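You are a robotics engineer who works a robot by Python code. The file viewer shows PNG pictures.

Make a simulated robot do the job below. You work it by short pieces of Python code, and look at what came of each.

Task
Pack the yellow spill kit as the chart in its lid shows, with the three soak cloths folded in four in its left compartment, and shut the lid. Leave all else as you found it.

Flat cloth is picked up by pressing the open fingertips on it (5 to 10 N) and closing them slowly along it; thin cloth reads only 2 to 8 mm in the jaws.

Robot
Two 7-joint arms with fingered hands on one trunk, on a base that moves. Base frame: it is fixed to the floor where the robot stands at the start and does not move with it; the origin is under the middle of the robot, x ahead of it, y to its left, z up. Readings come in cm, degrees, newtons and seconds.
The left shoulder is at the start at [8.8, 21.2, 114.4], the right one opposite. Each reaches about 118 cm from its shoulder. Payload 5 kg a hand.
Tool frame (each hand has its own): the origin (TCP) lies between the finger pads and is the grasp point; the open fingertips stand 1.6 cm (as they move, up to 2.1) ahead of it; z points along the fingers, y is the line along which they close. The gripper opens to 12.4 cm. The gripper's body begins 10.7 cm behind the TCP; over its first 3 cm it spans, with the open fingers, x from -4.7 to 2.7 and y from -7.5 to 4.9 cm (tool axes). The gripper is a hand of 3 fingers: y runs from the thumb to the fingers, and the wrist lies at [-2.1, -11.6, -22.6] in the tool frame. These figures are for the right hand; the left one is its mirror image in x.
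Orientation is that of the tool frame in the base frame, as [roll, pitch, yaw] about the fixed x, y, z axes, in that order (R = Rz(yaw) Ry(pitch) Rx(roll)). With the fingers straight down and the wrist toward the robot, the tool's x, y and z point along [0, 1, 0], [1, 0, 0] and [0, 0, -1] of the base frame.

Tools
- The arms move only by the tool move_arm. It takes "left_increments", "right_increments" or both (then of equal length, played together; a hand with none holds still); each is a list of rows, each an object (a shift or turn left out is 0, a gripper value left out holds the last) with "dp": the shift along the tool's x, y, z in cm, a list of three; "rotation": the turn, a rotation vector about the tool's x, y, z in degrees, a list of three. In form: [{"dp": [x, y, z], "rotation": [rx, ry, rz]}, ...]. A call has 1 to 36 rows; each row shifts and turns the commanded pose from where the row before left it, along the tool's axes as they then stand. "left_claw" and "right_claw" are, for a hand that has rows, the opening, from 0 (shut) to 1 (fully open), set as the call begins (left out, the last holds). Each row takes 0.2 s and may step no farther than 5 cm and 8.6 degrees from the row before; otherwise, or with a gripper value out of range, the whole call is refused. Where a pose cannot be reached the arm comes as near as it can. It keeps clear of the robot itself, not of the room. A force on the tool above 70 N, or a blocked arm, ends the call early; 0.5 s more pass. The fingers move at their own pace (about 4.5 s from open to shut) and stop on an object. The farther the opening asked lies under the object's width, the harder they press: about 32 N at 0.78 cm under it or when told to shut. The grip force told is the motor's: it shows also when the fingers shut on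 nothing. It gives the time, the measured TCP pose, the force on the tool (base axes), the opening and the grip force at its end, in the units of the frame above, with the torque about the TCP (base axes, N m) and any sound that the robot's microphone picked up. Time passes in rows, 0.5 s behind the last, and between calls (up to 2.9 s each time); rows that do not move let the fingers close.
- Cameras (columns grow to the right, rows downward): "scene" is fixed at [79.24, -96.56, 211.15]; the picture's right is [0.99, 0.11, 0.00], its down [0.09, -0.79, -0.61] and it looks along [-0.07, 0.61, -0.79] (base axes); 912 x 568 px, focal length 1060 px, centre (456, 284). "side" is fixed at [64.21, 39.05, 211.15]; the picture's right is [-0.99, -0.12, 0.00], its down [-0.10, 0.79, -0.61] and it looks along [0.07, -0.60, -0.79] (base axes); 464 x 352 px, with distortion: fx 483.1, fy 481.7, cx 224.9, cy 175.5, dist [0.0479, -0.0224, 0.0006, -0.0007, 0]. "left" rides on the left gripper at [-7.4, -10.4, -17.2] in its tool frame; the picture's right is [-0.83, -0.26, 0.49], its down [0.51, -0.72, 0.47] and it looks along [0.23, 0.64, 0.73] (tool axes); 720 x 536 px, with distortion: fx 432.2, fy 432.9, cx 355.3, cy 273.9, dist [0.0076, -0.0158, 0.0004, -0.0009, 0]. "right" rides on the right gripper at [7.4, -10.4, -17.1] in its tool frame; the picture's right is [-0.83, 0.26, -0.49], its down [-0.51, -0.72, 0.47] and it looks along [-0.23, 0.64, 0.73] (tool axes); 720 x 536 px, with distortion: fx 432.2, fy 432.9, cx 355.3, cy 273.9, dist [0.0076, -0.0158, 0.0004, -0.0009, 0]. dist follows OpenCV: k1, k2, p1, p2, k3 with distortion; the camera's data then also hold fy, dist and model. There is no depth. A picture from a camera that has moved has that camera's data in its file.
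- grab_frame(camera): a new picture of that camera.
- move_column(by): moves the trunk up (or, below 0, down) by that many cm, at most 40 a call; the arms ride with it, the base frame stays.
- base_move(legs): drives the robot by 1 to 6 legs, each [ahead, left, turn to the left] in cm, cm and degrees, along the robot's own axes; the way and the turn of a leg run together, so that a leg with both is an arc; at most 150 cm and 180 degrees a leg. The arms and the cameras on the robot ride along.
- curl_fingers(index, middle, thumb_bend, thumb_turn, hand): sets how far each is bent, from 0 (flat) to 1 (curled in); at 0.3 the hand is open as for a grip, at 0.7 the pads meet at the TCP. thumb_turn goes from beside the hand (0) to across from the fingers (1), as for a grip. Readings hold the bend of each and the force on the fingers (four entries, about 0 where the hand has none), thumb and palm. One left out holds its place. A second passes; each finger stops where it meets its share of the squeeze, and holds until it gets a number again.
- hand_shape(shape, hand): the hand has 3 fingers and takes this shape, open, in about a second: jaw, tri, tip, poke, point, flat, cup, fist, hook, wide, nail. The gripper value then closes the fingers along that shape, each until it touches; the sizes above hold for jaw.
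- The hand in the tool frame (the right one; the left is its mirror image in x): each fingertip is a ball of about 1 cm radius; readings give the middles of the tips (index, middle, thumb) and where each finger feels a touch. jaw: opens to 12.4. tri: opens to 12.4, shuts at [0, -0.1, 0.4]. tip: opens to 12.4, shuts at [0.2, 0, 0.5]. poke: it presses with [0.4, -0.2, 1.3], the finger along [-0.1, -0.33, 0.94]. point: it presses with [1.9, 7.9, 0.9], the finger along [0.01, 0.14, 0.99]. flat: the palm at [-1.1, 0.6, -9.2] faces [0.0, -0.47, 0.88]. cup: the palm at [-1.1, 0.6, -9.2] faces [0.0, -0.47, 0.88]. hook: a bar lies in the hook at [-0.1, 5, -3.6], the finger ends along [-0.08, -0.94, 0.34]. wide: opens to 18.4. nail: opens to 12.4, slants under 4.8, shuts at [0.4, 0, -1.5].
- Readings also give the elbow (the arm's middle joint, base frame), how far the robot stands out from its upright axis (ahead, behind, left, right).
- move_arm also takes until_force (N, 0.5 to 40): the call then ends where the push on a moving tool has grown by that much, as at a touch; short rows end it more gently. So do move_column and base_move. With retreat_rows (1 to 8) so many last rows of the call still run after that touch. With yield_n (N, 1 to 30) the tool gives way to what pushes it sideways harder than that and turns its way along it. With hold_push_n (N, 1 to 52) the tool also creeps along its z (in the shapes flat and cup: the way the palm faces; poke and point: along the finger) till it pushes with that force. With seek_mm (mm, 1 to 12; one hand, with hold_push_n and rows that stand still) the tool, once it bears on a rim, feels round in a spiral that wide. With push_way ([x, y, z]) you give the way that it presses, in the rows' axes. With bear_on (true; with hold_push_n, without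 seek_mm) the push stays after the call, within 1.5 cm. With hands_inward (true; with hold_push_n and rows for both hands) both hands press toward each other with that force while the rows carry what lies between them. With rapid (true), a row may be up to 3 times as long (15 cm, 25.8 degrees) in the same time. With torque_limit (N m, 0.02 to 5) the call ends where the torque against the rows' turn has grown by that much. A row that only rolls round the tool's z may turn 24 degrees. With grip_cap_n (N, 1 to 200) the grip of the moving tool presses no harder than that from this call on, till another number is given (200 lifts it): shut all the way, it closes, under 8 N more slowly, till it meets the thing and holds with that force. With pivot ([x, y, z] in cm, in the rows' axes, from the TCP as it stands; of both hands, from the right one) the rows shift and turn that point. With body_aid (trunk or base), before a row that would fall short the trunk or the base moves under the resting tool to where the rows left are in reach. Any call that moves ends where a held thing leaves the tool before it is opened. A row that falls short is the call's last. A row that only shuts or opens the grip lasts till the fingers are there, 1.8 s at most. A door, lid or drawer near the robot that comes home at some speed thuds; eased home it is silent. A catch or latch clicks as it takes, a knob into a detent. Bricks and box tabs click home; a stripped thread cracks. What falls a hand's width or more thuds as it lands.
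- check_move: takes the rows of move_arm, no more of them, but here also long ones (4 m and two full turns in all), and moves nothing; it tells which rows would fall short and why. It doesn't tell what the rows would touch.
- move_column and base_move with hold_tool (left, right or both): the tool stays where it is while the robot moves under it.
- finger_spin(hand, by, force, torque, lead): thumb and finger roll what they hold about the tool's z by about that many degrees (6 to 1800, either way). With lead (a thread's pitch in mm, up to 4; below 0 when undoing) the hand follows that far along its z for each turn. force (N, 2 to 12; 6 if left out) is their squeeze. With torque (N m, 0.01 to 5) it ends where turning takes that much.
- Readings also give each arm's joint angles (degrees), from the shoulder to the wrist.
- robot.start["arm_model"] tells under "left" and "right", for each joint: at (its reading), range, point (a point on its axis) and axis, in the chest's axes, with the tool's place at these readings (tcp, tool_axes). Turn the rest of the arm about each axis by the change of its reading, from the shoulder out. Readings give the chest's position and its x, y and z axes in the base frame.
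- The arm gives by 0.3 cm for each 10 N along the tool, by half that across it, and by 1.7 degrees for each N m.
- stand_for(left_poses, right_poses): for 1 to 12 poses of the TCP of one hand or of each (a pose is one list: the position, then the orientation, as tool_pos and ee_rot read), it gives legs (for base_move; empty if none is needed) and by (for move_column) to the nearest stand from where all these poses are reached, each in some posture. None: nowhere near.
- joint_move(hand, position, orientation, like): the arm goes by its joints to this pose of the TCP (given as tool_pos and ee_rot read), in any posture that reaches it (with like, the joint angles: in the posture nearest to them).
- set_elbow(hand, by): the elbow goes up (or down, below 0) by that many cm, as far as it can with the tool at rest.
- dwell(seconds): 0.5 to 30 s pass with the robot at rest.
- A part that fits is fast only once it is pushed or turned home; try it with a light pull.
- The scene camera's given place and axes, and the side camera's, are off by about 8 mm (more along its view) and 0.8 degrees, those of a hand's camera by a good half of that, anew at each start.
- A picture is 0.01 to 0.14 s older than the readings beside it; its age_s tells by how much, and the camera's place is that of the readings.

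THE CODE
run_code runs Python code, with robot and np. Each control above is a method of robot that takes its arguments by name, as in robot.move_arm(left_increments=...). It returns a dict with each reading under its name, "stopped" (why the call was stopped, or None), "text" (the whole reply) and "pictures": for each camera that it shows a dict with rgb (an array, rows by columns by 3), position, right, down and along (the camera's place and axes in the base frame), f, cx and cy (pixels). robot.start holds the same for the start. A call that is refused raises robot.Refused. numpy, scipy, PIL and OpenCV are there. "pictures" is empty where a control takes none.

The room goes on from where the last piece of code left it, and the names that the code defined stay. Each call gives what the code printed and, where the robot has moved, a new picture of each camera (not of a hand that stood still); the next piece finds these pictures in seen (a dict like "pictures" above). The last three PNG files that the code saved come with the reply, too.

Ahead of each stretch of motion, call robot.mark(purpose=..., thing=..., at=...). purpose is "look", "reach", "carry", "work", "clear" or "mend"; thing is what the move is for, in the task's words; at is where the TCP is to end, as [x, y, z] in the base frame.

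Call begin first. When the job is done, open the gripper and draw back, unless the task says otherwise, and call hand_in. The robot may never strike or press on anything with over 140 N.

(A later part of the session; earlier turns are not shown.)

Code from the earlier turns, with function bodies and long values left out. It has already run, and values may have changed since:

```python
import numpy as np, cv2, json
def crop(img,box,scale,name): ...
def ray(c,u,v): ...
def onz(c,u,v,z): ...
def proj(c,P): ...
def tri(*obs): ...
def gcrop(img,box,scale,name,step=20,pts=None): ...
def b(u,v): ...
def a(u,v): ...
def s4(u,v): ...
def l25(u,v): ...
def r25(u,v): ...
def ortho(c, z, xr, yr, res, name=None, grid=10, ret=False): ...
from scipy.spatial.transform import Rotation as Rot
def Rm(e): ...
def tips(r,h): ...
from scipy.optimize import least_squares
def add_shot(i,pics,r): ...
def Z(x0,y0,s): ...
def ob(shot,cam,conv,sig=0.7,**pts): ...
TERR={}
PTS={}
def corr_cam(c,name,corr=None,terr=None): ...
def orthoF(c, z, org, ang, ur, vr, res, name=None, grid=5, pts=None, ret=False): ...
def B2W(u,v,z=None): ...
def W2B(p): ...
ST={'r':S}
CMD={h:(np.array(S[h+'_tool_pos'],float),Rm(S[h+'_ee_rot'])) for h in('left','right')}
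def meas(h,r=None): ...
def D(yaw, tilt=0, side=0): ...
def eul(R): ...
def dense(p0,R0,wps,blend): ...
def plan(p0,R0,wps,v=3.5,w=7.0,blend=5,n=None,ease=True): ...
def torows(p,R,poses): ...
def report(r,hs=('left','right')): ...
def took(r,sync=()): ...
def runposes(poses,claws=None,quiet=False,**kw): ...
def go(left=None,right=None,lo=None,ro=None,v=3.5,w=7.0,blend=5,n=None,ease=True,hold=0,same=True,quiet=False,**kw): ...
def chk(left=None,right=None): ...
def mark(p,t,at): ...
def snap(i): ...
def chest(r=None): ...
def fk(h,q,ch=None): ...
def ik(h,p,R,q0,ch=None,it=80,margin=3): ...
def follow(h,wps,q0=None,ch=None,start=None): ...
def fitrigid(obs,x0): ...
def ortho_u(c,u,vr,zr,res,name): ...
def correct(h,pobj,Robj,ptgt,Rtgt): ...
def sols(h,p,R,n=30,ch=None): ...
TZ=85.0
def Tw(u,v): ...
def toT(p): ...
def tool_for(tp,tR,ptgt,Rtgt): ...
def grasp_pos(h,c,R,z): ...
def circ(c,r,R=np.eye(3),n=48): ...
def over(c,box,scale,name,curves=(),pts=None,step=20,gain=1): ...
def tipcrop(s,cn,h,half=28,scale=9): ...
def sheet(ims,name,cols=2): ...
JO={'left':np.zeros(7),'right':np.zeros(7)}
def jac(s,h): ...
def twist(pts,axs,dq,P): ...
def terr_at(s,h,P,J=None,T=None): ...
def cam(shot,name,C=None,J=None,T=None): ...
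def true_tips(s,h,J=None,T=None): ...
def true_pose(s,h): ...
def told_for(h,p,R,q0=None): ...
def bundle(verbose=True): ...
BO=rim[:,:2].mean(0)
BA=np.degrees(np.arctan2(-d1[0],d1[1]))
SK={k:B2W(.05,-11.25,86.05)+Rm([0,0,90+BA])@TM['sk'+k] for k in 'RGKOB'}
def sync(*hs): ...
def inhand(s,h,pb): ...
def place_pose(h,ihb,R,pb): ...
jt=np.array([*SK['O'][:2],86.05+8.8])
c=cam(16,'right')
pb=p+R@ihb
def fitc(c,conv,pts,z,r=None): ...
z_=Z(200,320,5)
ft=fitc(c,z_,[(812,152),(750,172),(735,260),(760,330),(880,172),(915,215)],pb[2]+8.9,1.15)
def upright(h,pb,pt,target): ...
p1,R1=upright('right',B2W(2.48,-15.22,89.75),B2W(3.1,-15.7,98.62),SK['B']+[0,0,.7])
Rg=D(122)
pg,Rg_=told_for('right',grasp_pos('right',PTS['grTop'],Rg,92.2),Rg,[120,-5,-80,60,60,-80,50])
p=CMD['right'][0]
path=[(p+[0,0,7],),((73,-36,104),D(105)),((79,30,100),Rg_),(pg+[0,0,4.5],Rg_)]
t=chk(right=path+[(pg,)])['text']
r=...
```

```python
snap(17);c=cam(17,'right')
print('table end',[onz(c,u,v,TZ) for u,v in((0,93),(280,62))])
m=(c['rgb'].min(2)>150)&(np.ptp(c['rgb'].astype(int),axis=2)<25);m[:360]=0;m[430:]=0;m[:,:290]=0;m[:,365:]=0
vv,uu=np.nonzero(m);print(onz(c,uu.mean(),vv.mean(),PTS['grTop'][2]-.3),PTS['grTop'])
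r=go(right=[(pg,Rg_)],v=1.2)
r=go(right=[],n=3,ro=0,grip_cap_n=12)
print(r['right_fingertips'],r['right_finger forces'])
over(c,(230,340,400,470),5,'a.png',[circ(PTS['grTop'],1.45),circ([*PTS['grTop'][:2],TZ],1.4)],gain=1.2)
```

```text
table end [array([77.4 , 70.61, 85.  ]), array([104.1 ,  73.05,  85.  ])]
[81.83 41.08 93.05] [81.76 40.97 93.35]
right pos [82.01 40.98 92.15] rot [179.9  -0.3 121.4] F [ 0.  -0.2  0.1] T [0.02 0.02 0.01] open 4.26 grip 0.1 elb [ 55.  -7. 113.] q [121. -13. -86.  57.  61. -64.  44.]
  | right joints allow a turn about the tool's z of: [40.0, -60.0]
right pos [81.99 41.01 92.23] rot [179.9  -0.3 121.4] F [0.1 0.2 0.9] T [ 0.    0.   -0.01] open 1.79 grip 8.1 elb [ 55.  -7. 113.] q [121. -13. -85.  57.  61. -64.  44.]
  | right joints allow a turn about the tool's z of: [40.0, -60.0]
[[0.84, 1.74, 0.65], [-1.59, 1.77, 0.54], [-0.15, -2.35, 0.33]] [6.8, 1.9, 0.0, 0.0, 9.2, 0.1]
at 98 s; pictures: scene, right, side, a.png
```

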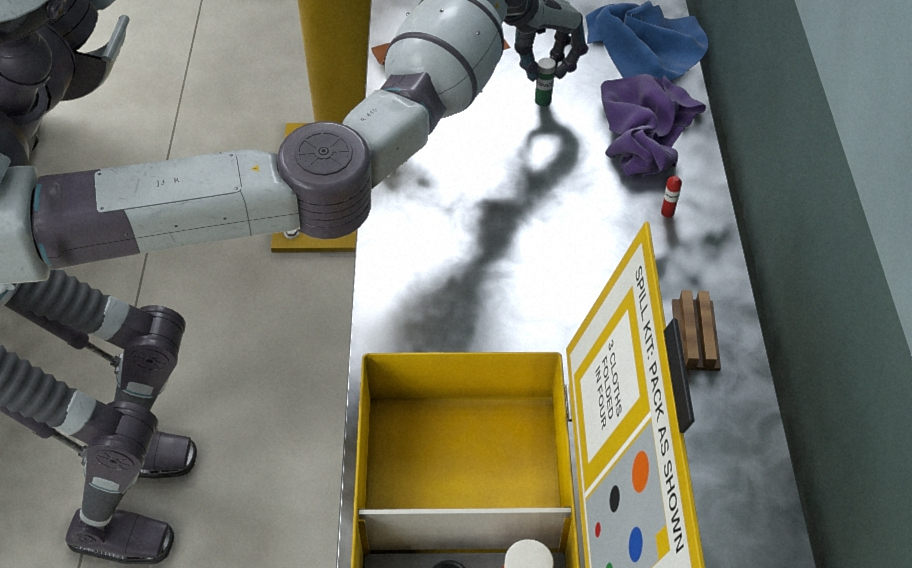

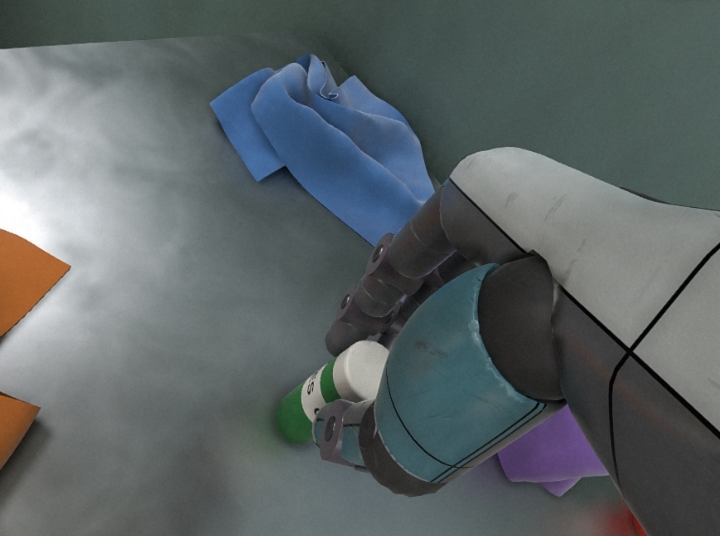

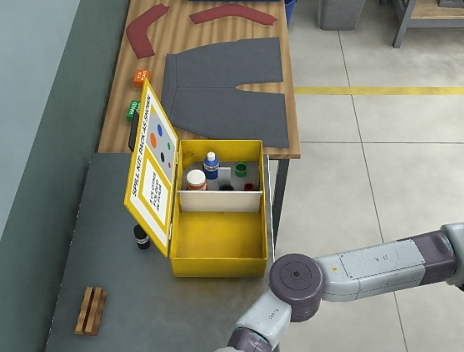

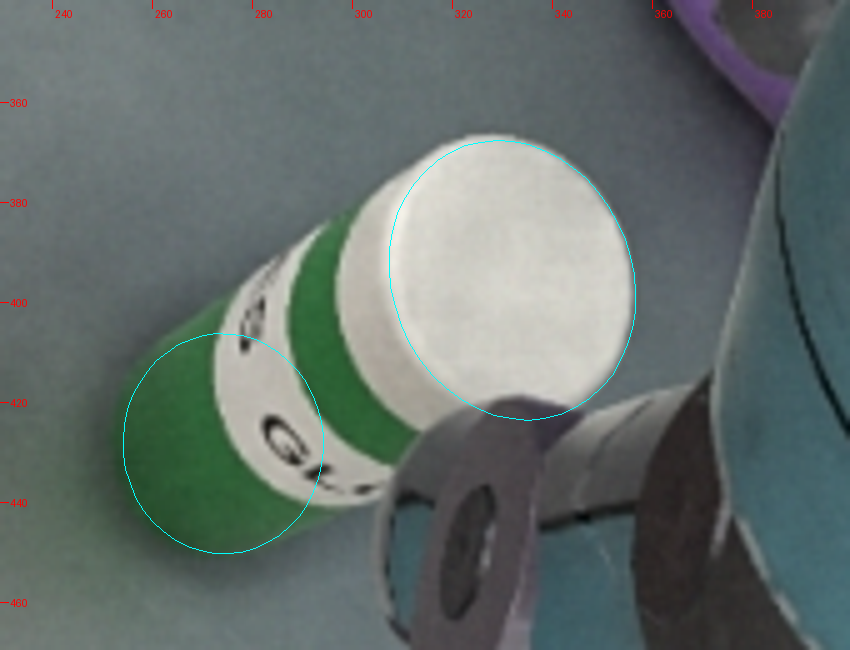

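```python
snap(18);sync('right')
ihb,iha=inhand(18,'right',[*PTS['grTop'][:2],TZ-.02]);print(ihb)
pp,Rp=place_pose('right',ihb,D(97),SK['G']+[0,0,1.2]);print(pp)
mark('carry','green tube',pp-[0,0,3.9])
r=go(right=[(CMD['right'][0]+[0,0,5],),((76,0,107),D(112)),(pp+[0,4,10],Rp),(pp+[0,0,7],Rp),(pp,Rp)],v=3.8,w=6,blend=3.5)
print(r['right_fingertips'],r['right_finger forces'])
```

```text
[-0.35 -0.2   7.25]
[ 70.49 -57.46  97.32]
right pos [ 70.83 -57.53  97.46] rot [179.9   0.3  96.7] F [-0.2 -0.2 -0.4] T [ 0.04 -0.03  0.01] open 1.82 grip 12.3 elb [ 16. -69. 114.] q [117.  85. -76. 100.  85. -61.   9.]
  | right joints allow a turn about the tool's z of: [170.0, -170.0]
  off target right [ 0.34 -0.07  0.14]
[[0.84, 1.74, 0.65], [-1.59, 1.77, 0.54], [-0.15, -2.35, 0.33]] [9.4, 2.4, 0.0, 0.0, 12.2, 0.1]
at 105 s; pictures: scene, right, side
```

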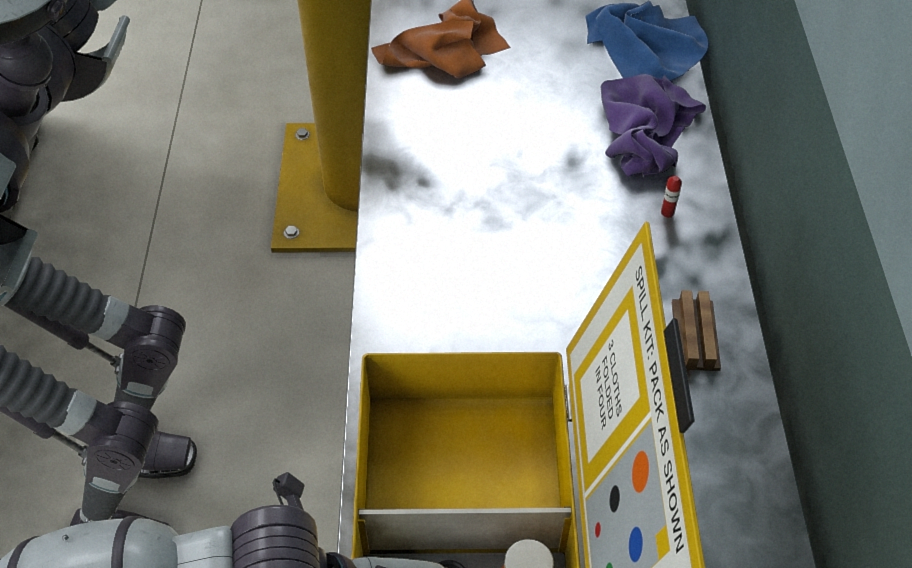

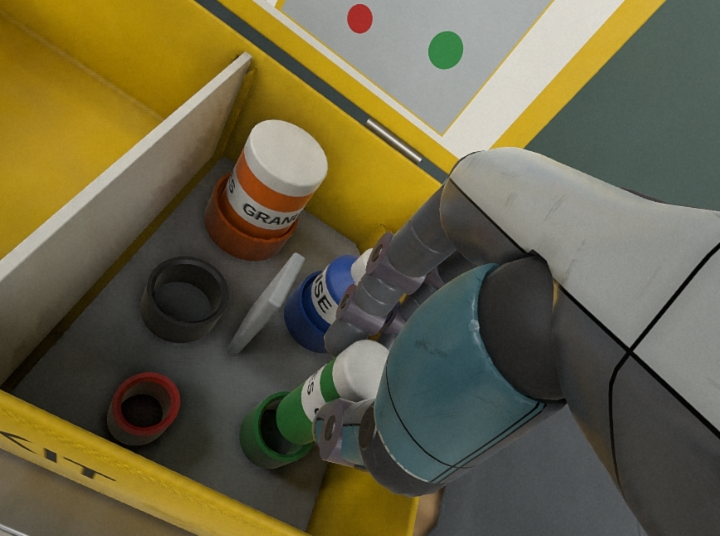

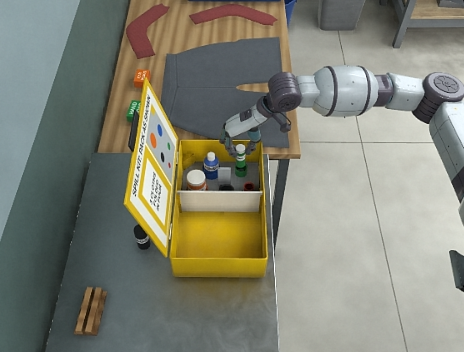

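```python
snap(19);sync('right')
c=cam(19,'right');p,R=true_pose(19,'right');pb=p+R@ihb;print(W2B(pb),W2B(SK['G']))
over(c,(230,320,400,480),6,'a.png',[circ(SK['G'],2.0),circ(pb,1.4),circ(pb+[0,0,8.37],1.45)],gain=1.5)
over(cam(19,'side'),(210,135,280,195),12,'b.png',[circ(SK['G'],2.0),circ(pb,1.4),circ(pb+[0,0,8.37],1.45)],gain=1.5,step=10)
```

```text
[ -6.21 -16.07  90.16] [ -6.55 -15.94  88.83]
at 105 s; pictures: a.png, b.png
```

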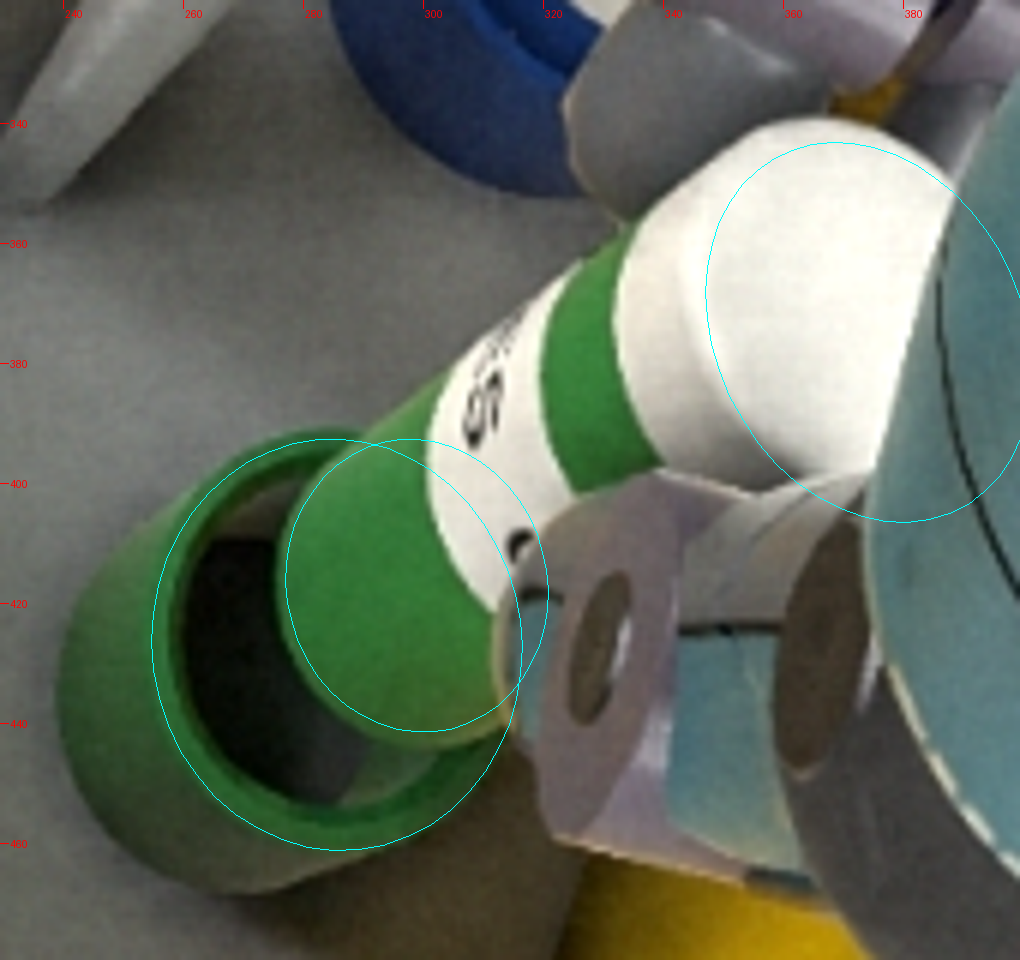

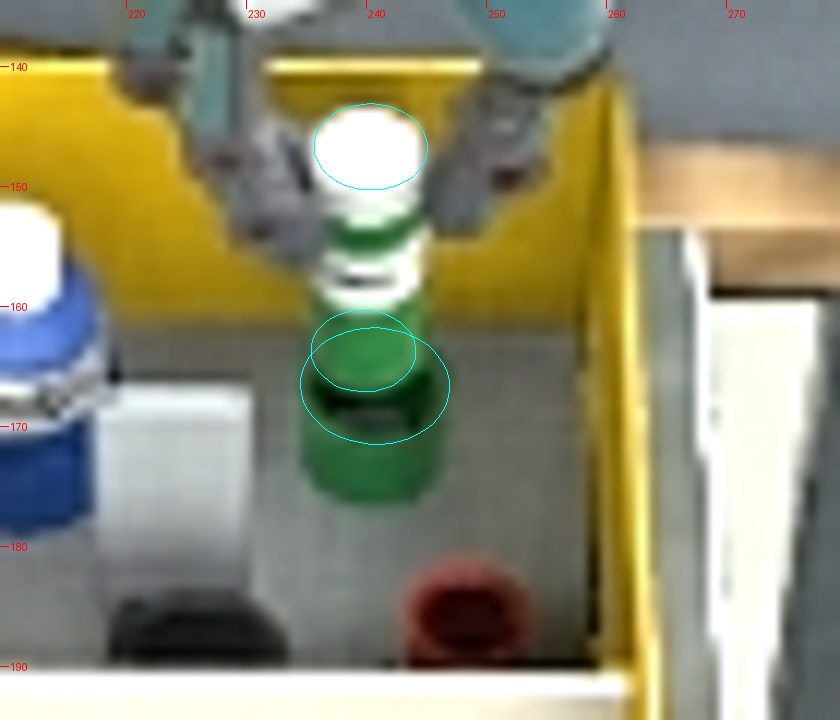

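```python
z_=Z(230,320,6)
fb=fitc(c,z_,[(276,570),(290,650),(340,718),(430,748),(490,738),(305,490)],pb[2],1.42);print(W2B(fb[0]),fb[1:])
ft=fitc(c,z_,[(815,118),(745,140),(690,215),(700,330),(890,135),(950,178)],pb[2]+8.37,1.45);print(W2B(ft[0]),ft[1:])
fs=fitc(c,z_,[(330,428),(240,455),(165,560),(158,690),(215,800),(340,850),(450,810)],88.83,2.0);print(W2B(fs[0]),fs[1:])
p1,R1=upright('right',fb[0],ft[0],fs[0]+[0,0,.7]);print(p1,eul(R1))
r=go(right=[(p1,R1)],v=.4,w=1.8,quiet=True)
r=go(right=[(p1+[0,0,-4.0],)],v=.4,ease=False,until_force=3)
print(r['right_finger forces'])
```

```text
[ -6.36 -16.07  90.16] (1.42, array([ 0.03, -0.02, -0.03, -0.  ,  0.11,  0.08]))
[ -6.08 -15.87  98.53] (1.45, array([-0.02, -0.01,  0.04, -0.02, -0.01,  0.02]))
[ -6.52 -15.9   88.83] (2.0, array([ 0.07,  0.05, -0.02, -0.02,  0.04,  0.04,  0.04]))
[ 70.43 -57.58  96.83] [177.98  -1.04  96.71]
STOPPED: stopped in row 10 (right hand): the force on the tool changed by as much as was asked; the commanded pose now lies on the row's line, as far along as the tool got
right pos [ 70.45 -57.59  93.53] rot [178.2  -1.1  96.6] F [-0.1 -0.3  0.7] T [0.04 0.01 0.01] open 1.85 grip 11.9 elb [ 15. -69. 114.] q [113.  87. -78. 101.  85. -54.   9.]
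  | right joints allow a turn about the tool's z of: [160.0, -170.0] | stopped in row 10 (right hand): the force on the tool changed by as much as was asked; the commanded pose now lies on the row's line, as far along as the tool got
  off target right [ 0.02 -0.01  0.7 ]
[9.6, 2.7, 0.0, 0.0, 12.8, 0.0]
at 109 s; pictures: scene, right, side
```

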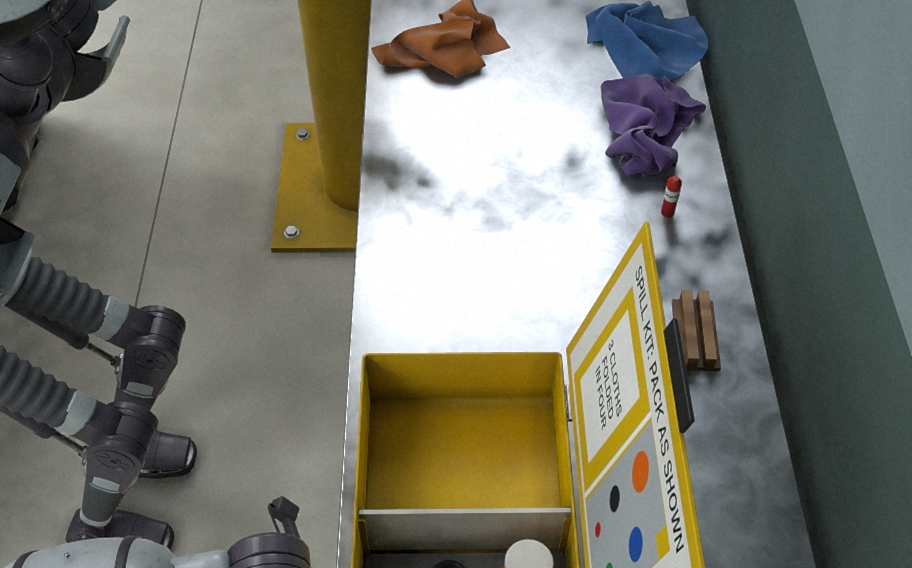

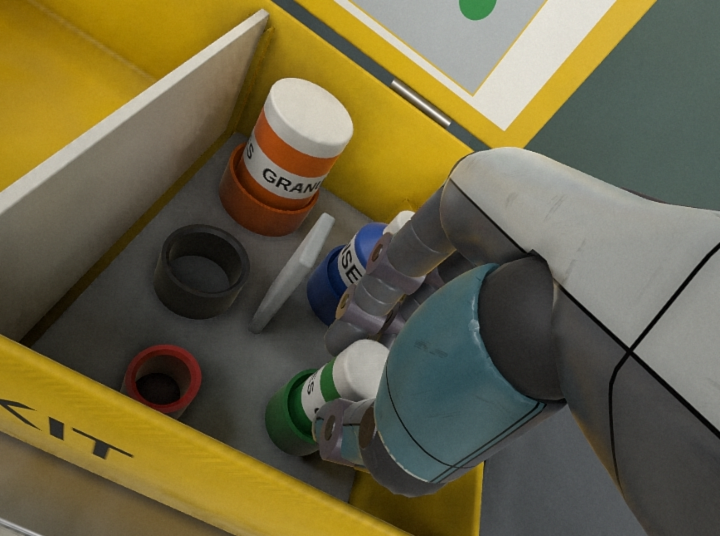

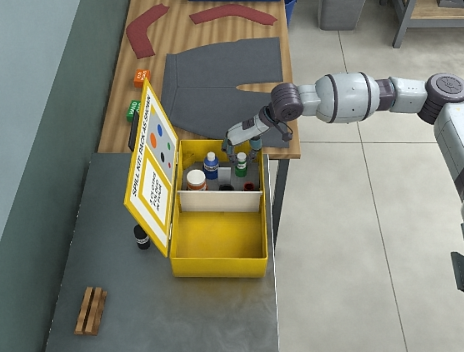

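```python
snap(20)
def hand_spheres(h,o):
    s1=np.interp(o,[0,4.5,12.4],[1.45,.8,.3]);y2=np.interp(o,[0,4.5,12.4],[4.3,4.9,7.9]);t=o/2+.9
    L=[]
    for x_ in(.85,-1.6):
        L+=[(x_,t,.5,1.0),(x_,t+s1,-1.1,1.15),(x_,(t+s1+y2)/2,-2.5,1.1),(x_,y2,-3.8,1.2),(x_,(y2+3.8)/2,-6.4,1.2),(x_,3.8,-9,1.4)]
    t1=np.interp(o,[0,4.5,12.4],[.9,.5,-.6])
    L+=[(0,-t-.1,.3,1.0),(.2,-t-.1-t1,-1.6,1.2),(.4,-(o*.33+2.9),-3.6,1.3),(.6,-(o/4+3.5),-5.5,1.9),(.8,-(o/8+3.6),-8,2.3),(.8,-3.5,-11,2.3)]
    L+=[(-.5,2.2,-11,2.8),(-.8,-1,-13,3.2),(-1.5,-4.5,-15,3.2),(-2.1,-8.4,-18.2,3.6),(-2.1,-11.6,-22.6,5.4),(7.4,-10.4,-17.1,2.2),(3.5,-9.5,-18,1.2)]
    L=np.array(L,float)
    if h=='left': L[:,0]*=-1
    return L
def body(h,q,o,ch=None):
    P,Q,pts,_=fk(h,q,ch);L=hand_spheres(h,o)
    C=[np.c_[P+L[:,:3]@Q.T,L[:,3]]]
    sh,el,f0,wr=pts[1],pts[3],pts[4],pts[5]
    C.append(np.array([[*(sh+(el-sh)*t),5] for t in(.3,.5,.7,.85)]+[[*el,7]]+[[*(el+(wr-el)*t),r_] for t,r_ in((.2,5),(.33,5),(.45,6.3),(.57,7),(.7,6.3),(.85,4.5))]))
    return np.concatenate(C)
def sdbox(P,c,R,hf):
    d=np.abs((P-c)@R)-np.array(hf);return np.linalg.norm(np.maximum(d,0),axis=1)+np.minimum(d.max(1),0)
def sdcyl(P,xy,r,z0,z1):
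    d=np.c_[np.linalg.norm(P[:,:2]-np.array(xy),axis=1)-r,np.abs(P[:,2]-(z0+z1)/2)-(z1-z0)/2];return np.linalg.norm(np.maximum(d,0),axis=1)+np.minimum(d.max(1),0)
RB=Rm([0,0,BA]);lb=W2B((PTS['lidBL']+PTS['lidTL']*0));lt=W2B(PTS['lidTL']);print(lb,lt)
lean=np.degrees(np.arctan2(lt[0]-lb[0],lt[2]-lb[2]));RL=RB@Rm([0,lean,0]);LL=np.hypot(lt[0]-lb[0],lt[2]-lb[2]);print(lean,LL)
LO=B2W(lb[0],0,lb[2])
SC=cam(0,'scene');SD=cam(0,'side')
print('wall',[W2B(onz(SC,*p,TZ)) for p in((686,0),(815,566))],'front',[W2B(onz(SC,*p,TZ)) for p in((371,0),(337,566))])
print('post',onz(SC,357,211,2),onz(SC,323,183,2),onz(SC,271,251,0),onz(SC,285,123,2))
print('stand',[W2B(onz(SC,*p,88.5)) for p in((684,290),(710,290),(690,358),(720,358))])
z7=Z(110,190,7);print('black',W2B(onz(SD,*z7(238,417),TZ)),W2B(onz(SD,*z7(192,378),TZ)),W2B(onz(SD,*z7(283,378),TZ)),[W2B(onz(SD,*z7(214,280),z)) for z in(92,93,94)])
```

```text
[13.51 20.91 97.16] [ 20.37  21.03 122.05]
15.401024443895516 25.8150795439138
wall [array([ 43.89, 108.17,  85.  ]), array([43.77, -3.93, 85.  ])] front [array([-15.65, 108.71,  85.  ]), array([-15.77,  -3.26,  85.  ])]
post [36.63 84.74  2.  ] [26.04 93.78  2.  ] [16.28 70.78  0.  ] [ 11.48 115.48   2.  ]
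stand [array([32.65, 36.73, 88.5 ]), array([36.43, 36.69, 88.5 ]), array([31.78, 24.91, 88.5 ]), array([35.94, 24.87, 88.5 ])]
black [22.13 12.16 85.  ] [24.28 10.32 85.  ] [20.45 10.3  85.  ] [array([22.45,  9.7 , 92.  ]), array([22.24, 10.29, 93.  ]), array([22.03, 10.89, 94.  ])]
at 109 s; pictures: none, as the robot has not moved
```

```python
OBST={
 'lid':lambda P:sdbox(P,LO+RL@np.array([.25,0,LL/2]),RL,(.3,21.1,LL/2)),
 'handle':lambda P:sdbox(P,LO+RL@np.array([1.0,0,LL+1.6]),RL,(1.3,6.2,1.9)),
 'box':lambda P:sdbox(P,B2W(0,0,90.7),RB,(13,21,5.8)),
 'wall':lambda P:44.5-(P[:,:2]-BO)@RB[:2,0],
 'table':lambda P:sdbox(P,B2W(14,42,83),RB,(29.8,69,2)),
 'stand':lambda P:sdbox(P,B2W(34.2,30.8,86.7),RB,(3.5,6.2,1.8)),
 'post':lambda P:sdcyl(P,(36,94.5),10.5,0,250),
 'red':lambda P:sdcyl(P,PTS['redTop'][:2],1,85,93.2)}
def clear(h,q,o,ch=None,skip=()):
    Sg=body(h,q,o,ch);return {k:round(float((f(Sg[:,:3])-Sg[:,3]).min()),1) for k,f in OBST.items() if k not in skip}
def chest_at(dx,dy,dth):
    c,C=chest();b=np.array([*ST['r']['robot x, y, heading'][:2],0]);Rz=Rm([0,0,dth]);return b+np.array([dx,dy,0])+Rz@(c-b),Rz@C
BK=B2W(22.3,10.25,93.0)
out=[]
for st in((10,0,0),(15,0,0),(15,5,0),(20,0,0)):
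    ch=chest_at(*st)
    for yaw in(-10,5,20,35):
        for tilt in(0,8,16):
            for side in(0,-12,-24):
                R=D(yaw,tilt,side);p=BK-[0,0,1.3]
                q,e,pts=ik('left',p,R,[125,10,-80,50,100,-70,-20],ch,it=80)
                if e>.1: continue
                cl=clear('left',q,5.5,ch);out.append((min(cl['lid'],cl['box'],cl['handle']),st,yaw,tilt,side,q.round(0),pts[3].round(0),pts[5].round(0)))
for st in((10,0,0),(15,0,0),(15,5,0),(20,0,0)):
    for o in sorted([o for o in out if o[1]==st and o[3]<=8],key=lambda o:-o[0])[:5]: print(o)
    for o in sorted([o for o in out if o[1]==st and o[3]>8],key=lambda o:-o[0])[:2]: print(o)
```

```text
(1.6, (10, 0, 0), -10, 8, 0, array([116.,  -7., -72.,  36., 110., -73., -63.]), array([ 66.,  12., 110.]), array([101., -14., 112.]))
(0.5, (10, 0, 0), 20, 8, -24, array([114.,  -4., -71.,  38., 112., -67., -32.]), array([ 66.,  14., 108.]), array([102., -11., 110.]))
(0.4, (10, 0, 0), 5, 8, -12, array([116.,  -7., -72.,  34., 111., -71., -48.]), array([ 66.,  12., 109.]), array([102., -13., 111.]))
(0.0, (10, 0, 0), 5, 8, 0, array([115.,   0., -76.,  52., 103., -60., -41.]), array([ 66.,  18., 109.]), array([ 97., -14., 112.]))
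(-0.0, (10, 0, 0), 20, 0, -24, array([117., -10., -74.,  27., 111., -73., -31.]), array([ 65.,   9., 111.]), array([103., -14., 111.]))
(3.8, (10, 0, 0), -10, 16, 0, array([113.,  -4., -68.,  39., 113., -70., -66.]), array([ 66.,  14., 107.]), array([102., -12., 110.]))
(2.6, (10, 0, 0), 5, 16, -12, array([112.,  -3., -68.,  40., 113., -67., -50.]), array([ 66.,  15., 107.]), array([102., -11., 109.]))
(3.5, (15, 0, 0), 5, 8, -24, array([114.,  -6., -71.,  37., 116., -77., -42.]), array([ 71.,  13., 108.]), array([106., -13., 110.]))
(3.4, (15, 0, 0), -10, 8, -12, array([115.,  -8., -72.,  36., 114., -80., -57.]), array([ 71.,  12., 109.]), array([106., -15., 111.]))
(2.6, (15, 0, 0), 5, 0, -24, array([117., -10., -74.,  30., 114., -81., -40.]), array([ 70.,   9., 110.]), array([107., -16., 111.]))
(1.7, (15, 0, 0), -10, 0, -12, array([118., -11., -75.,  33., 111., -83., -55.]), array([ 70.,   9., 111.]), array([105., -18., 113.]))
(1.6, (15, 0, 0), -10, 8, 0, array([114.,   0., -74.,  55., 108., -68., -53.]), array([ 71.,  18., 108.]), array([101., -14., 112.]))
(5.4, (15, 0, 0), -10, 16, -12, array([112.,  -5., -68.,  39., 117., -78., -60.]), array([ 71.,  14., 107.]), array([106., -13., 109.]))
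(5.0, (15, 0, 0), 5, 16, -24, array([110.,  -3., -68.,  42., 118., -73., -45.]), array([ 71.,  15., 105.]), array([106., -11., 107.]))
(3.5, (15, 5, 0), 5, 8, -24, array([116., -15., -70.,  24., 116., -78., -46.]), array([ 69.,  11., 110.]), array([106., -13., 110.]))
(3.4, (15, 5, 0), -10, 8, -12, array([118., -17., -71.,  21., 114., -82., -62.]), array([ 68.,   9., 111.]), array([106., -15., 111.]))
(1.6, (15, 5, 0), -10, 8, 0, array([115.,  -6., -74.,  47., 107., -68., -54.]), array([ 71.,  18., 108.]), array([101., -14., 112.]))
(0.5, (15, 5, 0), 20, 8, -24, array([113.,  -3., -73.,  49., 109., -62., -22.]), array([ 71.,  20., 107.]), array([102., -11., 110.]))
(0.4, (15, 5, 0), 5, 8, -12, array([115.,  -6., -74.,  46., 108., -66., -38.]), array([ 71.,  18., 108.]), array([102., -13., 111.]))
(5.4, (15, 5, 0), -10, 16, -12, array([114., -13., -68.,  27., 117., -79., -64.]), array([ 69.,  12., 109.]), array([106., -13., 109.]))
(5.0, (15, 5, 0), 5, 16, -24, array([112., -10., -67.,  32., 118., -74., -48.]), array([ 70.,  14., 107.]), array([106., -11., 107.]))
(6.3, (20, 0, 0), -10, 8, -24, array([114.,  -8., -72.,  38., 118., -86., -50.]), array([ 75.,  11., 108.]), array([110., -16., 110.]))
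(4.6, (20, 0, 0), -10, 0, -24, array([117., -11., -75.,  34., 116., -89., -47.]), array([ 75.,   9., 110.]), array([109., -19., 111.]))
(3.5, (20, 0, 0), 5, 8, -24, array([111.,   1., -72.,  55., 114., -72., -32.]), array([ 76.,  19., 106.]), array([106., -13., 110.]))
(3.4, (20, 0, 0), -10, 8, -12, array([113.,  -1., -73.,  55., 113., -75., -47.]), array([ 76.,  17., 107.]), array([106., -15., 111.]))
(2.6, (20, 0, 0), 5, 0, -24, array([115.,  -2., -75.,  51., 112., -76., -29.]), array([ 76.,  16., 108.]), array([107., -16., 111.]))
(6.3, (20, 0, 0), -10, 16, -24, array([111.,  -6., -68.,  40., 121., -85., -54.]), array([ 75.,  13., 106.]), array([110., -14., 107.]))
(5.4, (20, 0, 0), -10, 16, -12, array([110.,   1., -70.,  56., 116., -72., -51.]), array([ 76.,  19., 104.]), array([106., -13., 109.]))
at 109 s; pictures: none, as the robot has not moved
```

```python
INB={
 'front':lambda P:sdbox(P,B2W(-12.75,0,90.7),RB,(.17,21,5.8)),
 'back':lambda P:sdbox(P,B2W(12.75,0,90.7),RB,(.17,21,5.8)),
 'rightw':lambda P:sdbox(P,B2W(0,-20.75,90.7),RB,(13,.17,5.8)),
 'leftw':lambda P:sdbox(P,B2W(0,20.75,90.7),RB,(13,.17,5.8)),
 'div':lambda P:sdbox(P,B2W(0,-1.2,90.6),RB,(12.5,.3,5)),
 'fin':lambda P:sdbox(P,B2W(-1.15,-11.2,90.2),RB,(2,.4,4.2)),
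 'O':lambda P:sdcyl(P,SK['O'][:2],2.75,86,95),'B':lambda P:sdcyl(P,SK['B'][:2],1.2,86,95),'G':lambda P:sdcyl(P,SK['G'][:2],1.45,86,94.5),
 'lid':OBST['lid']}
def clear_in(h,q,o,ch=None,extra={}):
    Sg=body(h,q,o,ch);d={k:round(float((f(Sg[:,:3])-Sg[:,3]).min()),1) for k,f in {**INB,**extra}.items()};return {k:v for k,v in d.items() if v<2}
ch=chest_at(14,-2,0)
for yaw,tilt,side in((-10,12,-8),(-5,14,-12),(-10,14,-6),(-15,10,-6),(0,14,-16)):
    R=D(yaw,tilt,side);res=[]
    for d in((0,0,0),(0,0,4),(0,6,4),(0,14,6)):
        p=BK-[0,0,1.3]+RB@np.array(d);q,e,pts=ik('left',p,R,[125,10,-80,50,100,-70,-20],ch,it=80);cl=clear('left',q,5.5,ch);res.append((round(e,1),cl['lid'],cl['wall'],q[3].round()))
    print(yaw,tilt,side,res)
for yaw in(6,25,45,60,75,90):
    R=D(yaw,14,-10);q,e,pts=ik('left',np.array([*SK['K'][:2],93.0]),R,[125,-5,-80,70,90,-70,0],ch,it=80);print('K',yaw,round(e,1),q.round(0),clear_in('left',q,4.6,ch))
for yaw in(6,20,35,50):
    R=D(yaw);q,e,pts=ik('left',np.array([*SK['R'][:2],92.6]),R,[125,-5,-80,70,90,-70,0],ch,it=80);print('R',yaw,round(e,1),q.round(0),clear_in('left',q,2.6,ch,{'K':lambda P:sdcyl(P,SK['K'][:2],1.95,86,94.1)}))
```

```text
-10 12 -8 [(np.float64(0.0), 3.7, 7.4, np.float64(44.0)), (np.float64(0.0), 2.9, 7.4, np.float64(44.0)), (np.float64(0.0), 4.2, 7.4, np.float64(54.0)), (np.float64(0.0), 3.8, 7.4, np.float64(63.0))]
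-5 14 -12 [(np.float64(0.0), 3.9, 7.0, np.float64(45.0)), (np.float64(0.0), 3.2, 7.0, np.float64(45.0)), (np.float64(0.0), 4.9, 7.0, np.float64(54.0)), (np.float64(0.0), 4.4, 7.0, np.float64(63.0))]
-10 14 -6 [(np.float64(0.0), 3.9, 7.9, np.float64(48.0)), (np.float64(0.0), 3.3, 7.9, np.float64(48.0)), (np.float64(0.0), 4.0, 7.9, np.float64(57.0)), (np.float64(0.0), 3.7, 7.9, np.float64(65.0))]
-15 10 -6 [(np.float64(0.0), 3.8, 7.1, np.float64(41.0)), (np.float64(0.0), 3.0, 7.1, np.float64(41.0)), (np.float64(0.0), 3.7, 7.2, np.float64(52.0)), (np.float64(0.0), 3.3, 7.1, np.float64(61.0))]
0 14 -16 [(np.float64(0.0), 3.7, 6.9, np.float64(45.0)), (np.float64(0.0), 3.0, 6.9, np.float64(45.0)), (np.float64(0.0), 5.6, 6.9, np.float64(55.0)), (np.float64(0.0), 5.0, 6.9, np.float64(63.0))]
K 6 0.0 [110.  -4. -78.  81.  87. -50.  -3.] {'div': -1.3, 'fin': -0.5}
K 25 0.0 [115.  -2. -85.  90.  64. -46.  35.] {'div': -1.1, 'fin': -0.2}
K 45 0.0 [117.  -4. -88.  95.  44. -58.  67.] {'div': -0.3, 'fin': 0.1, 'O': 1.7}
K 60 0.0 [119.  -7. -90.  96.  37. -70.  84.] {'div': 0.2, 'fin': 0.6, 'O': 1.3}
K 75 0.0 [121. -12. -92.  94.  36. -82.  98.] {'div': 1.2, 'fin': 1.2, 'O': 1.3}
K 90 0.0 [123. -18. -93.  90.  38. -94. 110.] {'fin': 1.9, 'O': 1.7}
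R 6 0.0 [120. -12. -86.  84.  78. -58.  13.] {'front': 1.6, 'div': 1.7, 'G': 1.3}
R 20 0.0 [123. -12. -89.  87.  70. -60.  34.] {'front': 0.8, 'div': 1.9, 'G': 1.6}
R 35 0.0 [125. -14. -91.  89.  63. -65.  54.] {'front': 0.1, 'fin': 1.4, 'G': 1.4}
R 50 0.0 [127. -16. -92.  89.  59. -73.  71.] {'front': -0.5, 'fin': 1.0, 'G': 1.7, 'K': 1.4}
at 109 s; pictures: none, as the robot has not moved
```

```python
sync('left','right')
p=CMD['right'][0]
mark('clear','green tube',(66,-70,110))
r=go(right=[],ro=3.6,n=2,quiet=True)
r=go(right=[(p+[0,0,8],),((66,-70,110),D(100))],left=[((77,14,108),D(25,8,-6))],v=3.4,w=6,blend=4)
mark('reach','black roll',BK-[0,0,1.3])
r=took(robot.base_move(legs=[[14,-2,0]]),('left','right'));report(r);print(r['robot x, y, heading'],r['chest position'],r['chest axes'],r['stands out'])
```

```text
left pos [ 77.06  13.97 108.02] rot [171.9   5.8  24.3] F [-0.4 -0.5 -0.3] T [ 0.02 -0.04  0.04] open 5.94 grip 0.0 elb [ 41.  56. 121.] q [134.  51. -88.  94. 120. -60. -24.]
right pos [ 65.98 -70.01 109.97] rot [179.7  -0.1 100.1] F [ 0.  -0.2  0.1] T [0.02 0.01 0.01] open 3.53 grip 0.1 elb [ 14. -69. 116.] q [121.  88. -65.  85.  96. -76. -12.]
  | left joints allow a turn about the tool's z of: [140.0, -210.0] | right joints allow a turn about the tool's z of: [100.0, -80.0]
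left pos [ 90.81  11.79 108.1 ] rot [171.9   5.8  24.2] F [-0.4  0.   0.2] T [ 0.02 -0.04  0.03] open 5.94 grip 0.1 elb [ 55.  54. 121.] q [134.  52. -88.  94. 120. -60. -24.]
right pos [ 79.58 -72.21 110.02] rot [179.6  -0.1 100. ] F [-0.4 -0.1  0.2] T [ 0.02 -0.06  0.  ] open 3.53 grip 0.0 elb [ 28. -71. 116.] q [121.  88. -65.  85.  96. -76. -12.]
[13.6, -2.07, -0.2] [20.95, -2.05, 115.38] [[0.8359, -0.0017, -0.5489], [0.002, 1.0, -0.0002], [0.5489, -0.0009, 0.8359]] [83.0, 29.0, 64.0, 82.0]
at 116 s; pictures: scene, right, left, side
```

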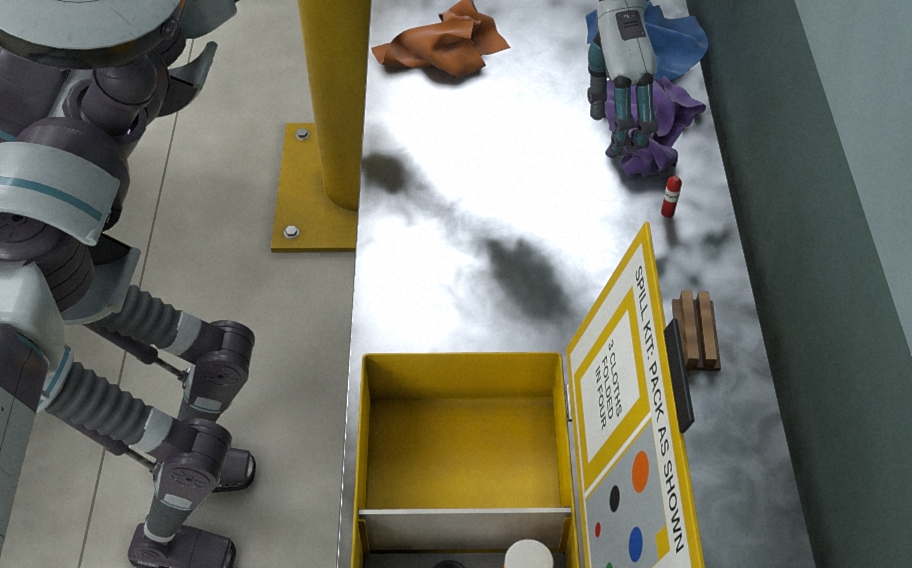

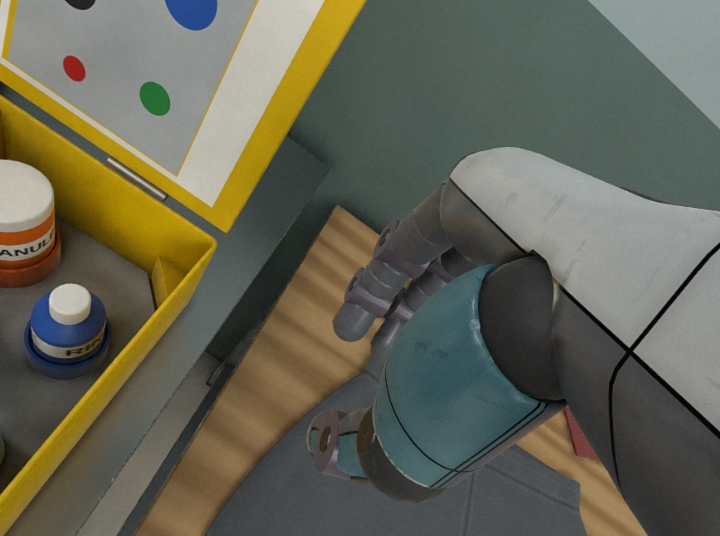

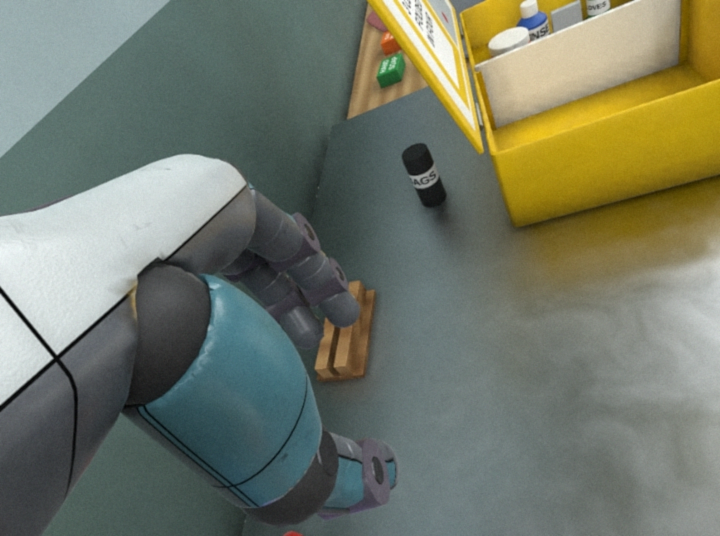

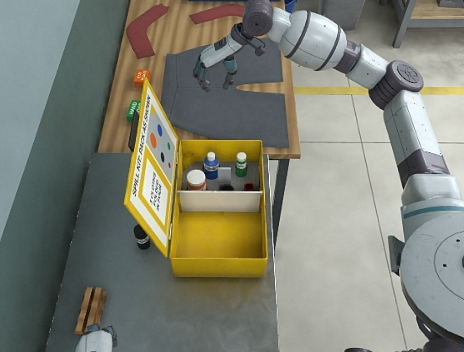

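```python
snap(21)
c=cam(21,'left')
over(c,(380,0,720,240),4,'a.png',[circ(BK,1.9),circ([*BK[:2],TZ],1.9),circ(jt,2.7)],pts=[PTS[n] for n in('rimBL','lidBL','wBL','cBL','cBR')]+[B2W(12.9,20.9,85)])
over(cam(21,'right'),(0,0,300,400),3,'b.png',[circ(SK['B'],2.8),circ(jt,2.7)],pts=[PTS[n] for n in('rimBR','dR','dG','dB')])
over(cam(21,'side'),(120,210,170,260),12,'c.png',[circ(BK,1.9),circ([*BK[:2],TZ],1.9)],step=10,gain=1.6)
```

```text
at 116 s; pictures: a.png, b.png, c.png
```

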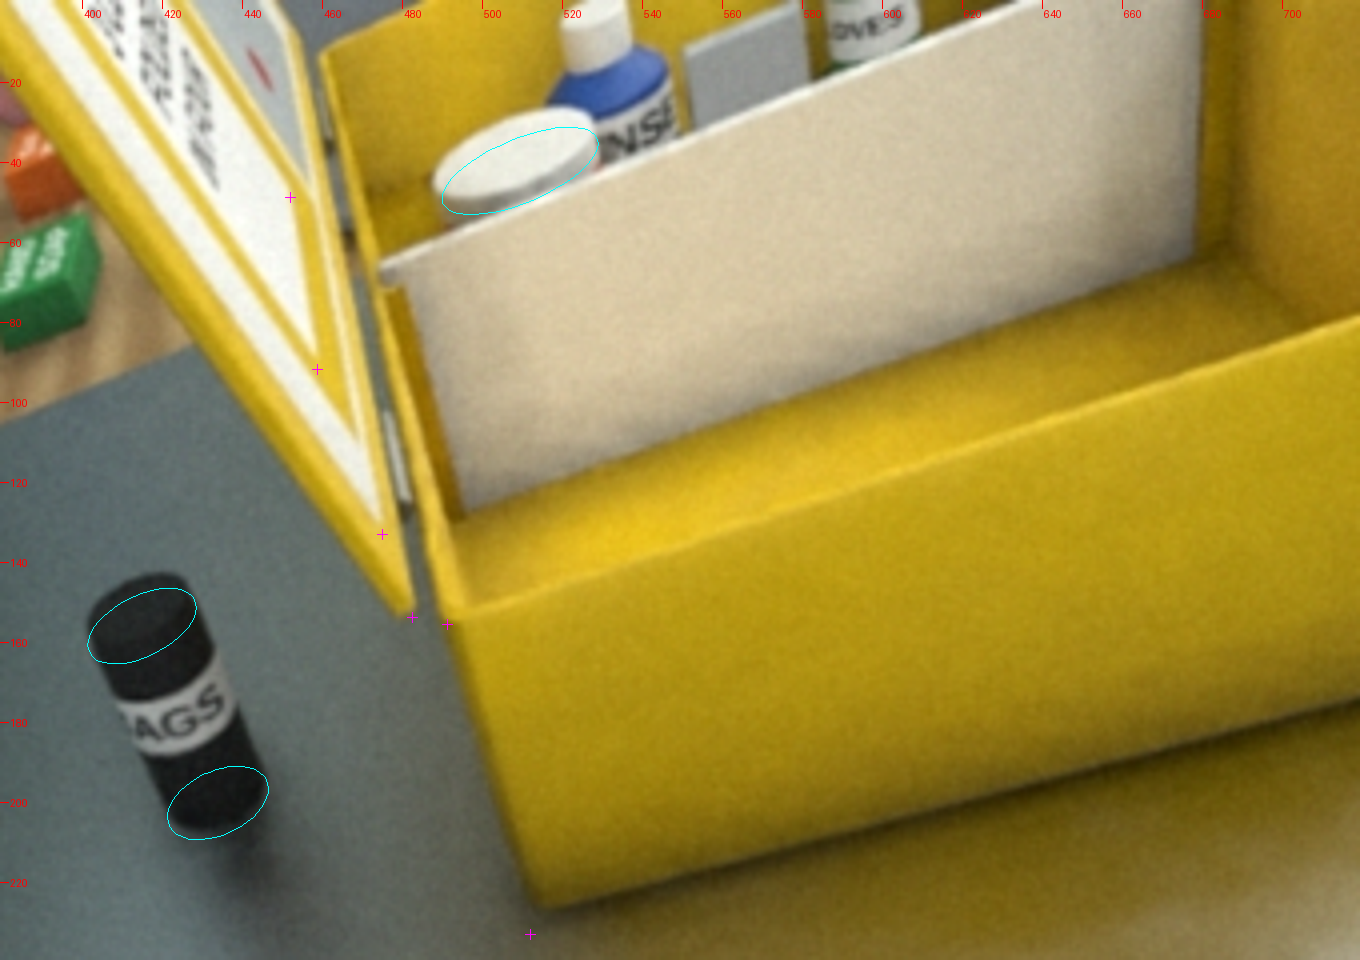

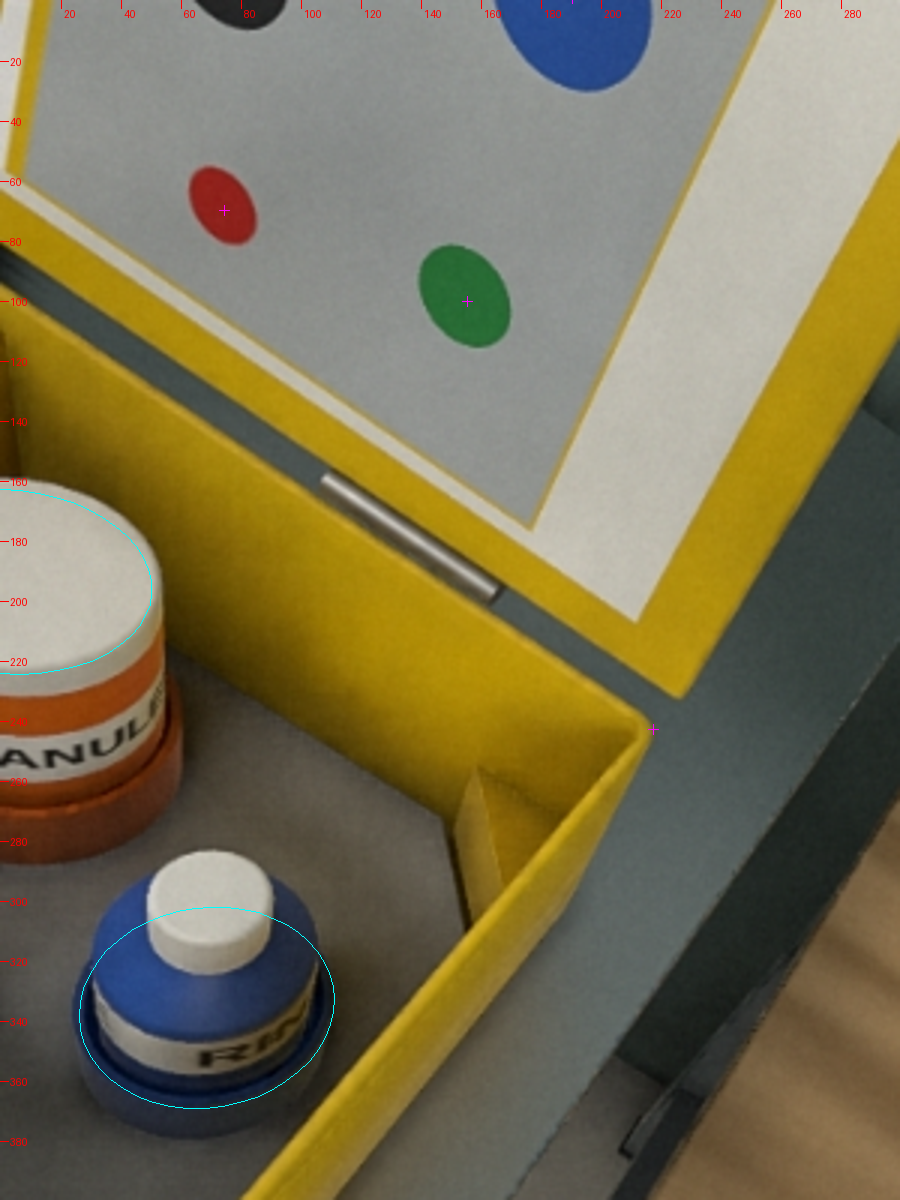

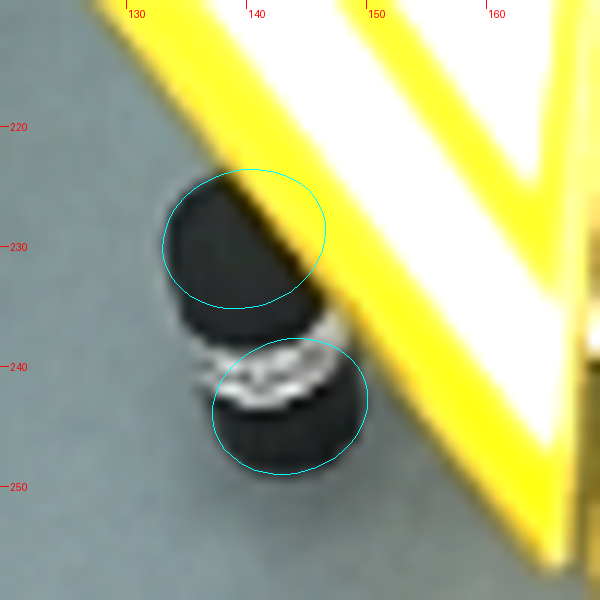

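```python
ob(21,'left',Z(380,0,4),1.0,wBL=(381,526),cBL=(317,358),cBR=(290,186),yBL=(357,440))
ob(21,'right',Z(0,0,3),0.8,dR=(223,205),dG=(465,296),wBR=(638,623))
bundle(False);print(JO,TERR[(21,'left')],TERR[(21,'right')])
def simulate(h,wps,o,fn=clear,q0=None,start=None,every=2,**kw):
    q=np.array(q0 if q0 is not None else ST['r'][h+'_joint angles'],float);worst={}
    for i,(p_,R_) in enumerate(plan(*(start or CMD[h]),wps,3,6,4)):
        q,e,pts=ik(h,p_,R_,q,it=25);cl=fn(h,q,o,**kw);cl['ik']=-round(e,1)
        for k,v in cl.items():
            if v<worst.get(k,(99,))[0]: worst[k]=(v,p_.round(0).tolist())
    print({k:v for k,v in worst.items() if v[0]<6},'q',q.round(0),'elb',pts[3].round(0));return q
BK=B2W(22.3,10.25,93.3)
Rk=D(-5,14,-12);pk,Rk_=told_for('left',grasp_pos('left',BK,Rk,91.9),Rk)
path=[((98,-12,99),Rk_),(pk+[0.3,1.0,4.6],Rk_)]
simulate('left',path+[(pk,)],5.9);t=chk(left=path+[(pk,)])['text']
if 'every row' in t:
    r=go(left=path,v=3,w=6,blend=6);sync('left')
```

```text
{'left': array([-0.03, -0.12,  0.04,  0.15, -0.08, -0.01, -0.02]), 'right': array([ 0.05, -0.28, -0.06, -0.06, -0.04,  0.07, -0.04])} [ 0.07  0.01  0.01  0.    0.02 -0.04] [-0.01  0.01 -0.   -0.   -0.   -0.01]
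{'lid': (3.8, [96.0, -28.0, 92.0]), 'wall': (4.4, [98.0, -13.0, 99.0]), 'table': (4.7, [96.0, -28.0, 92.0]), 'ik': (np.float64(-0.0), [91.0, 11.0, 108.0])} q [118.   0. -85.  45. 132. -69. -57.] elb [ 70.  16. 110.]
every row is in reach
left fingertips at the last pose, as now bent (base frame): [[95.2, -32.3, 92.5], [97.5, -32.6, 92.0], [96.6, -24.5, 90.5]]
left pos [ 96.65 -27.46  96.41] rot [165.7  11.7  -7.6] F [-0.1  0.  -0.1] T [-0.01  0.01  0.  ] open 5.94 grip 0.1 elb [ 71.  17. 113.] q [121.   1. -83.  46. 131. -71. -55.]
  | left joints allow a turn about the tool's z of: [20.0, -170.0]
at 119 s; pictures: scene, left, side
```

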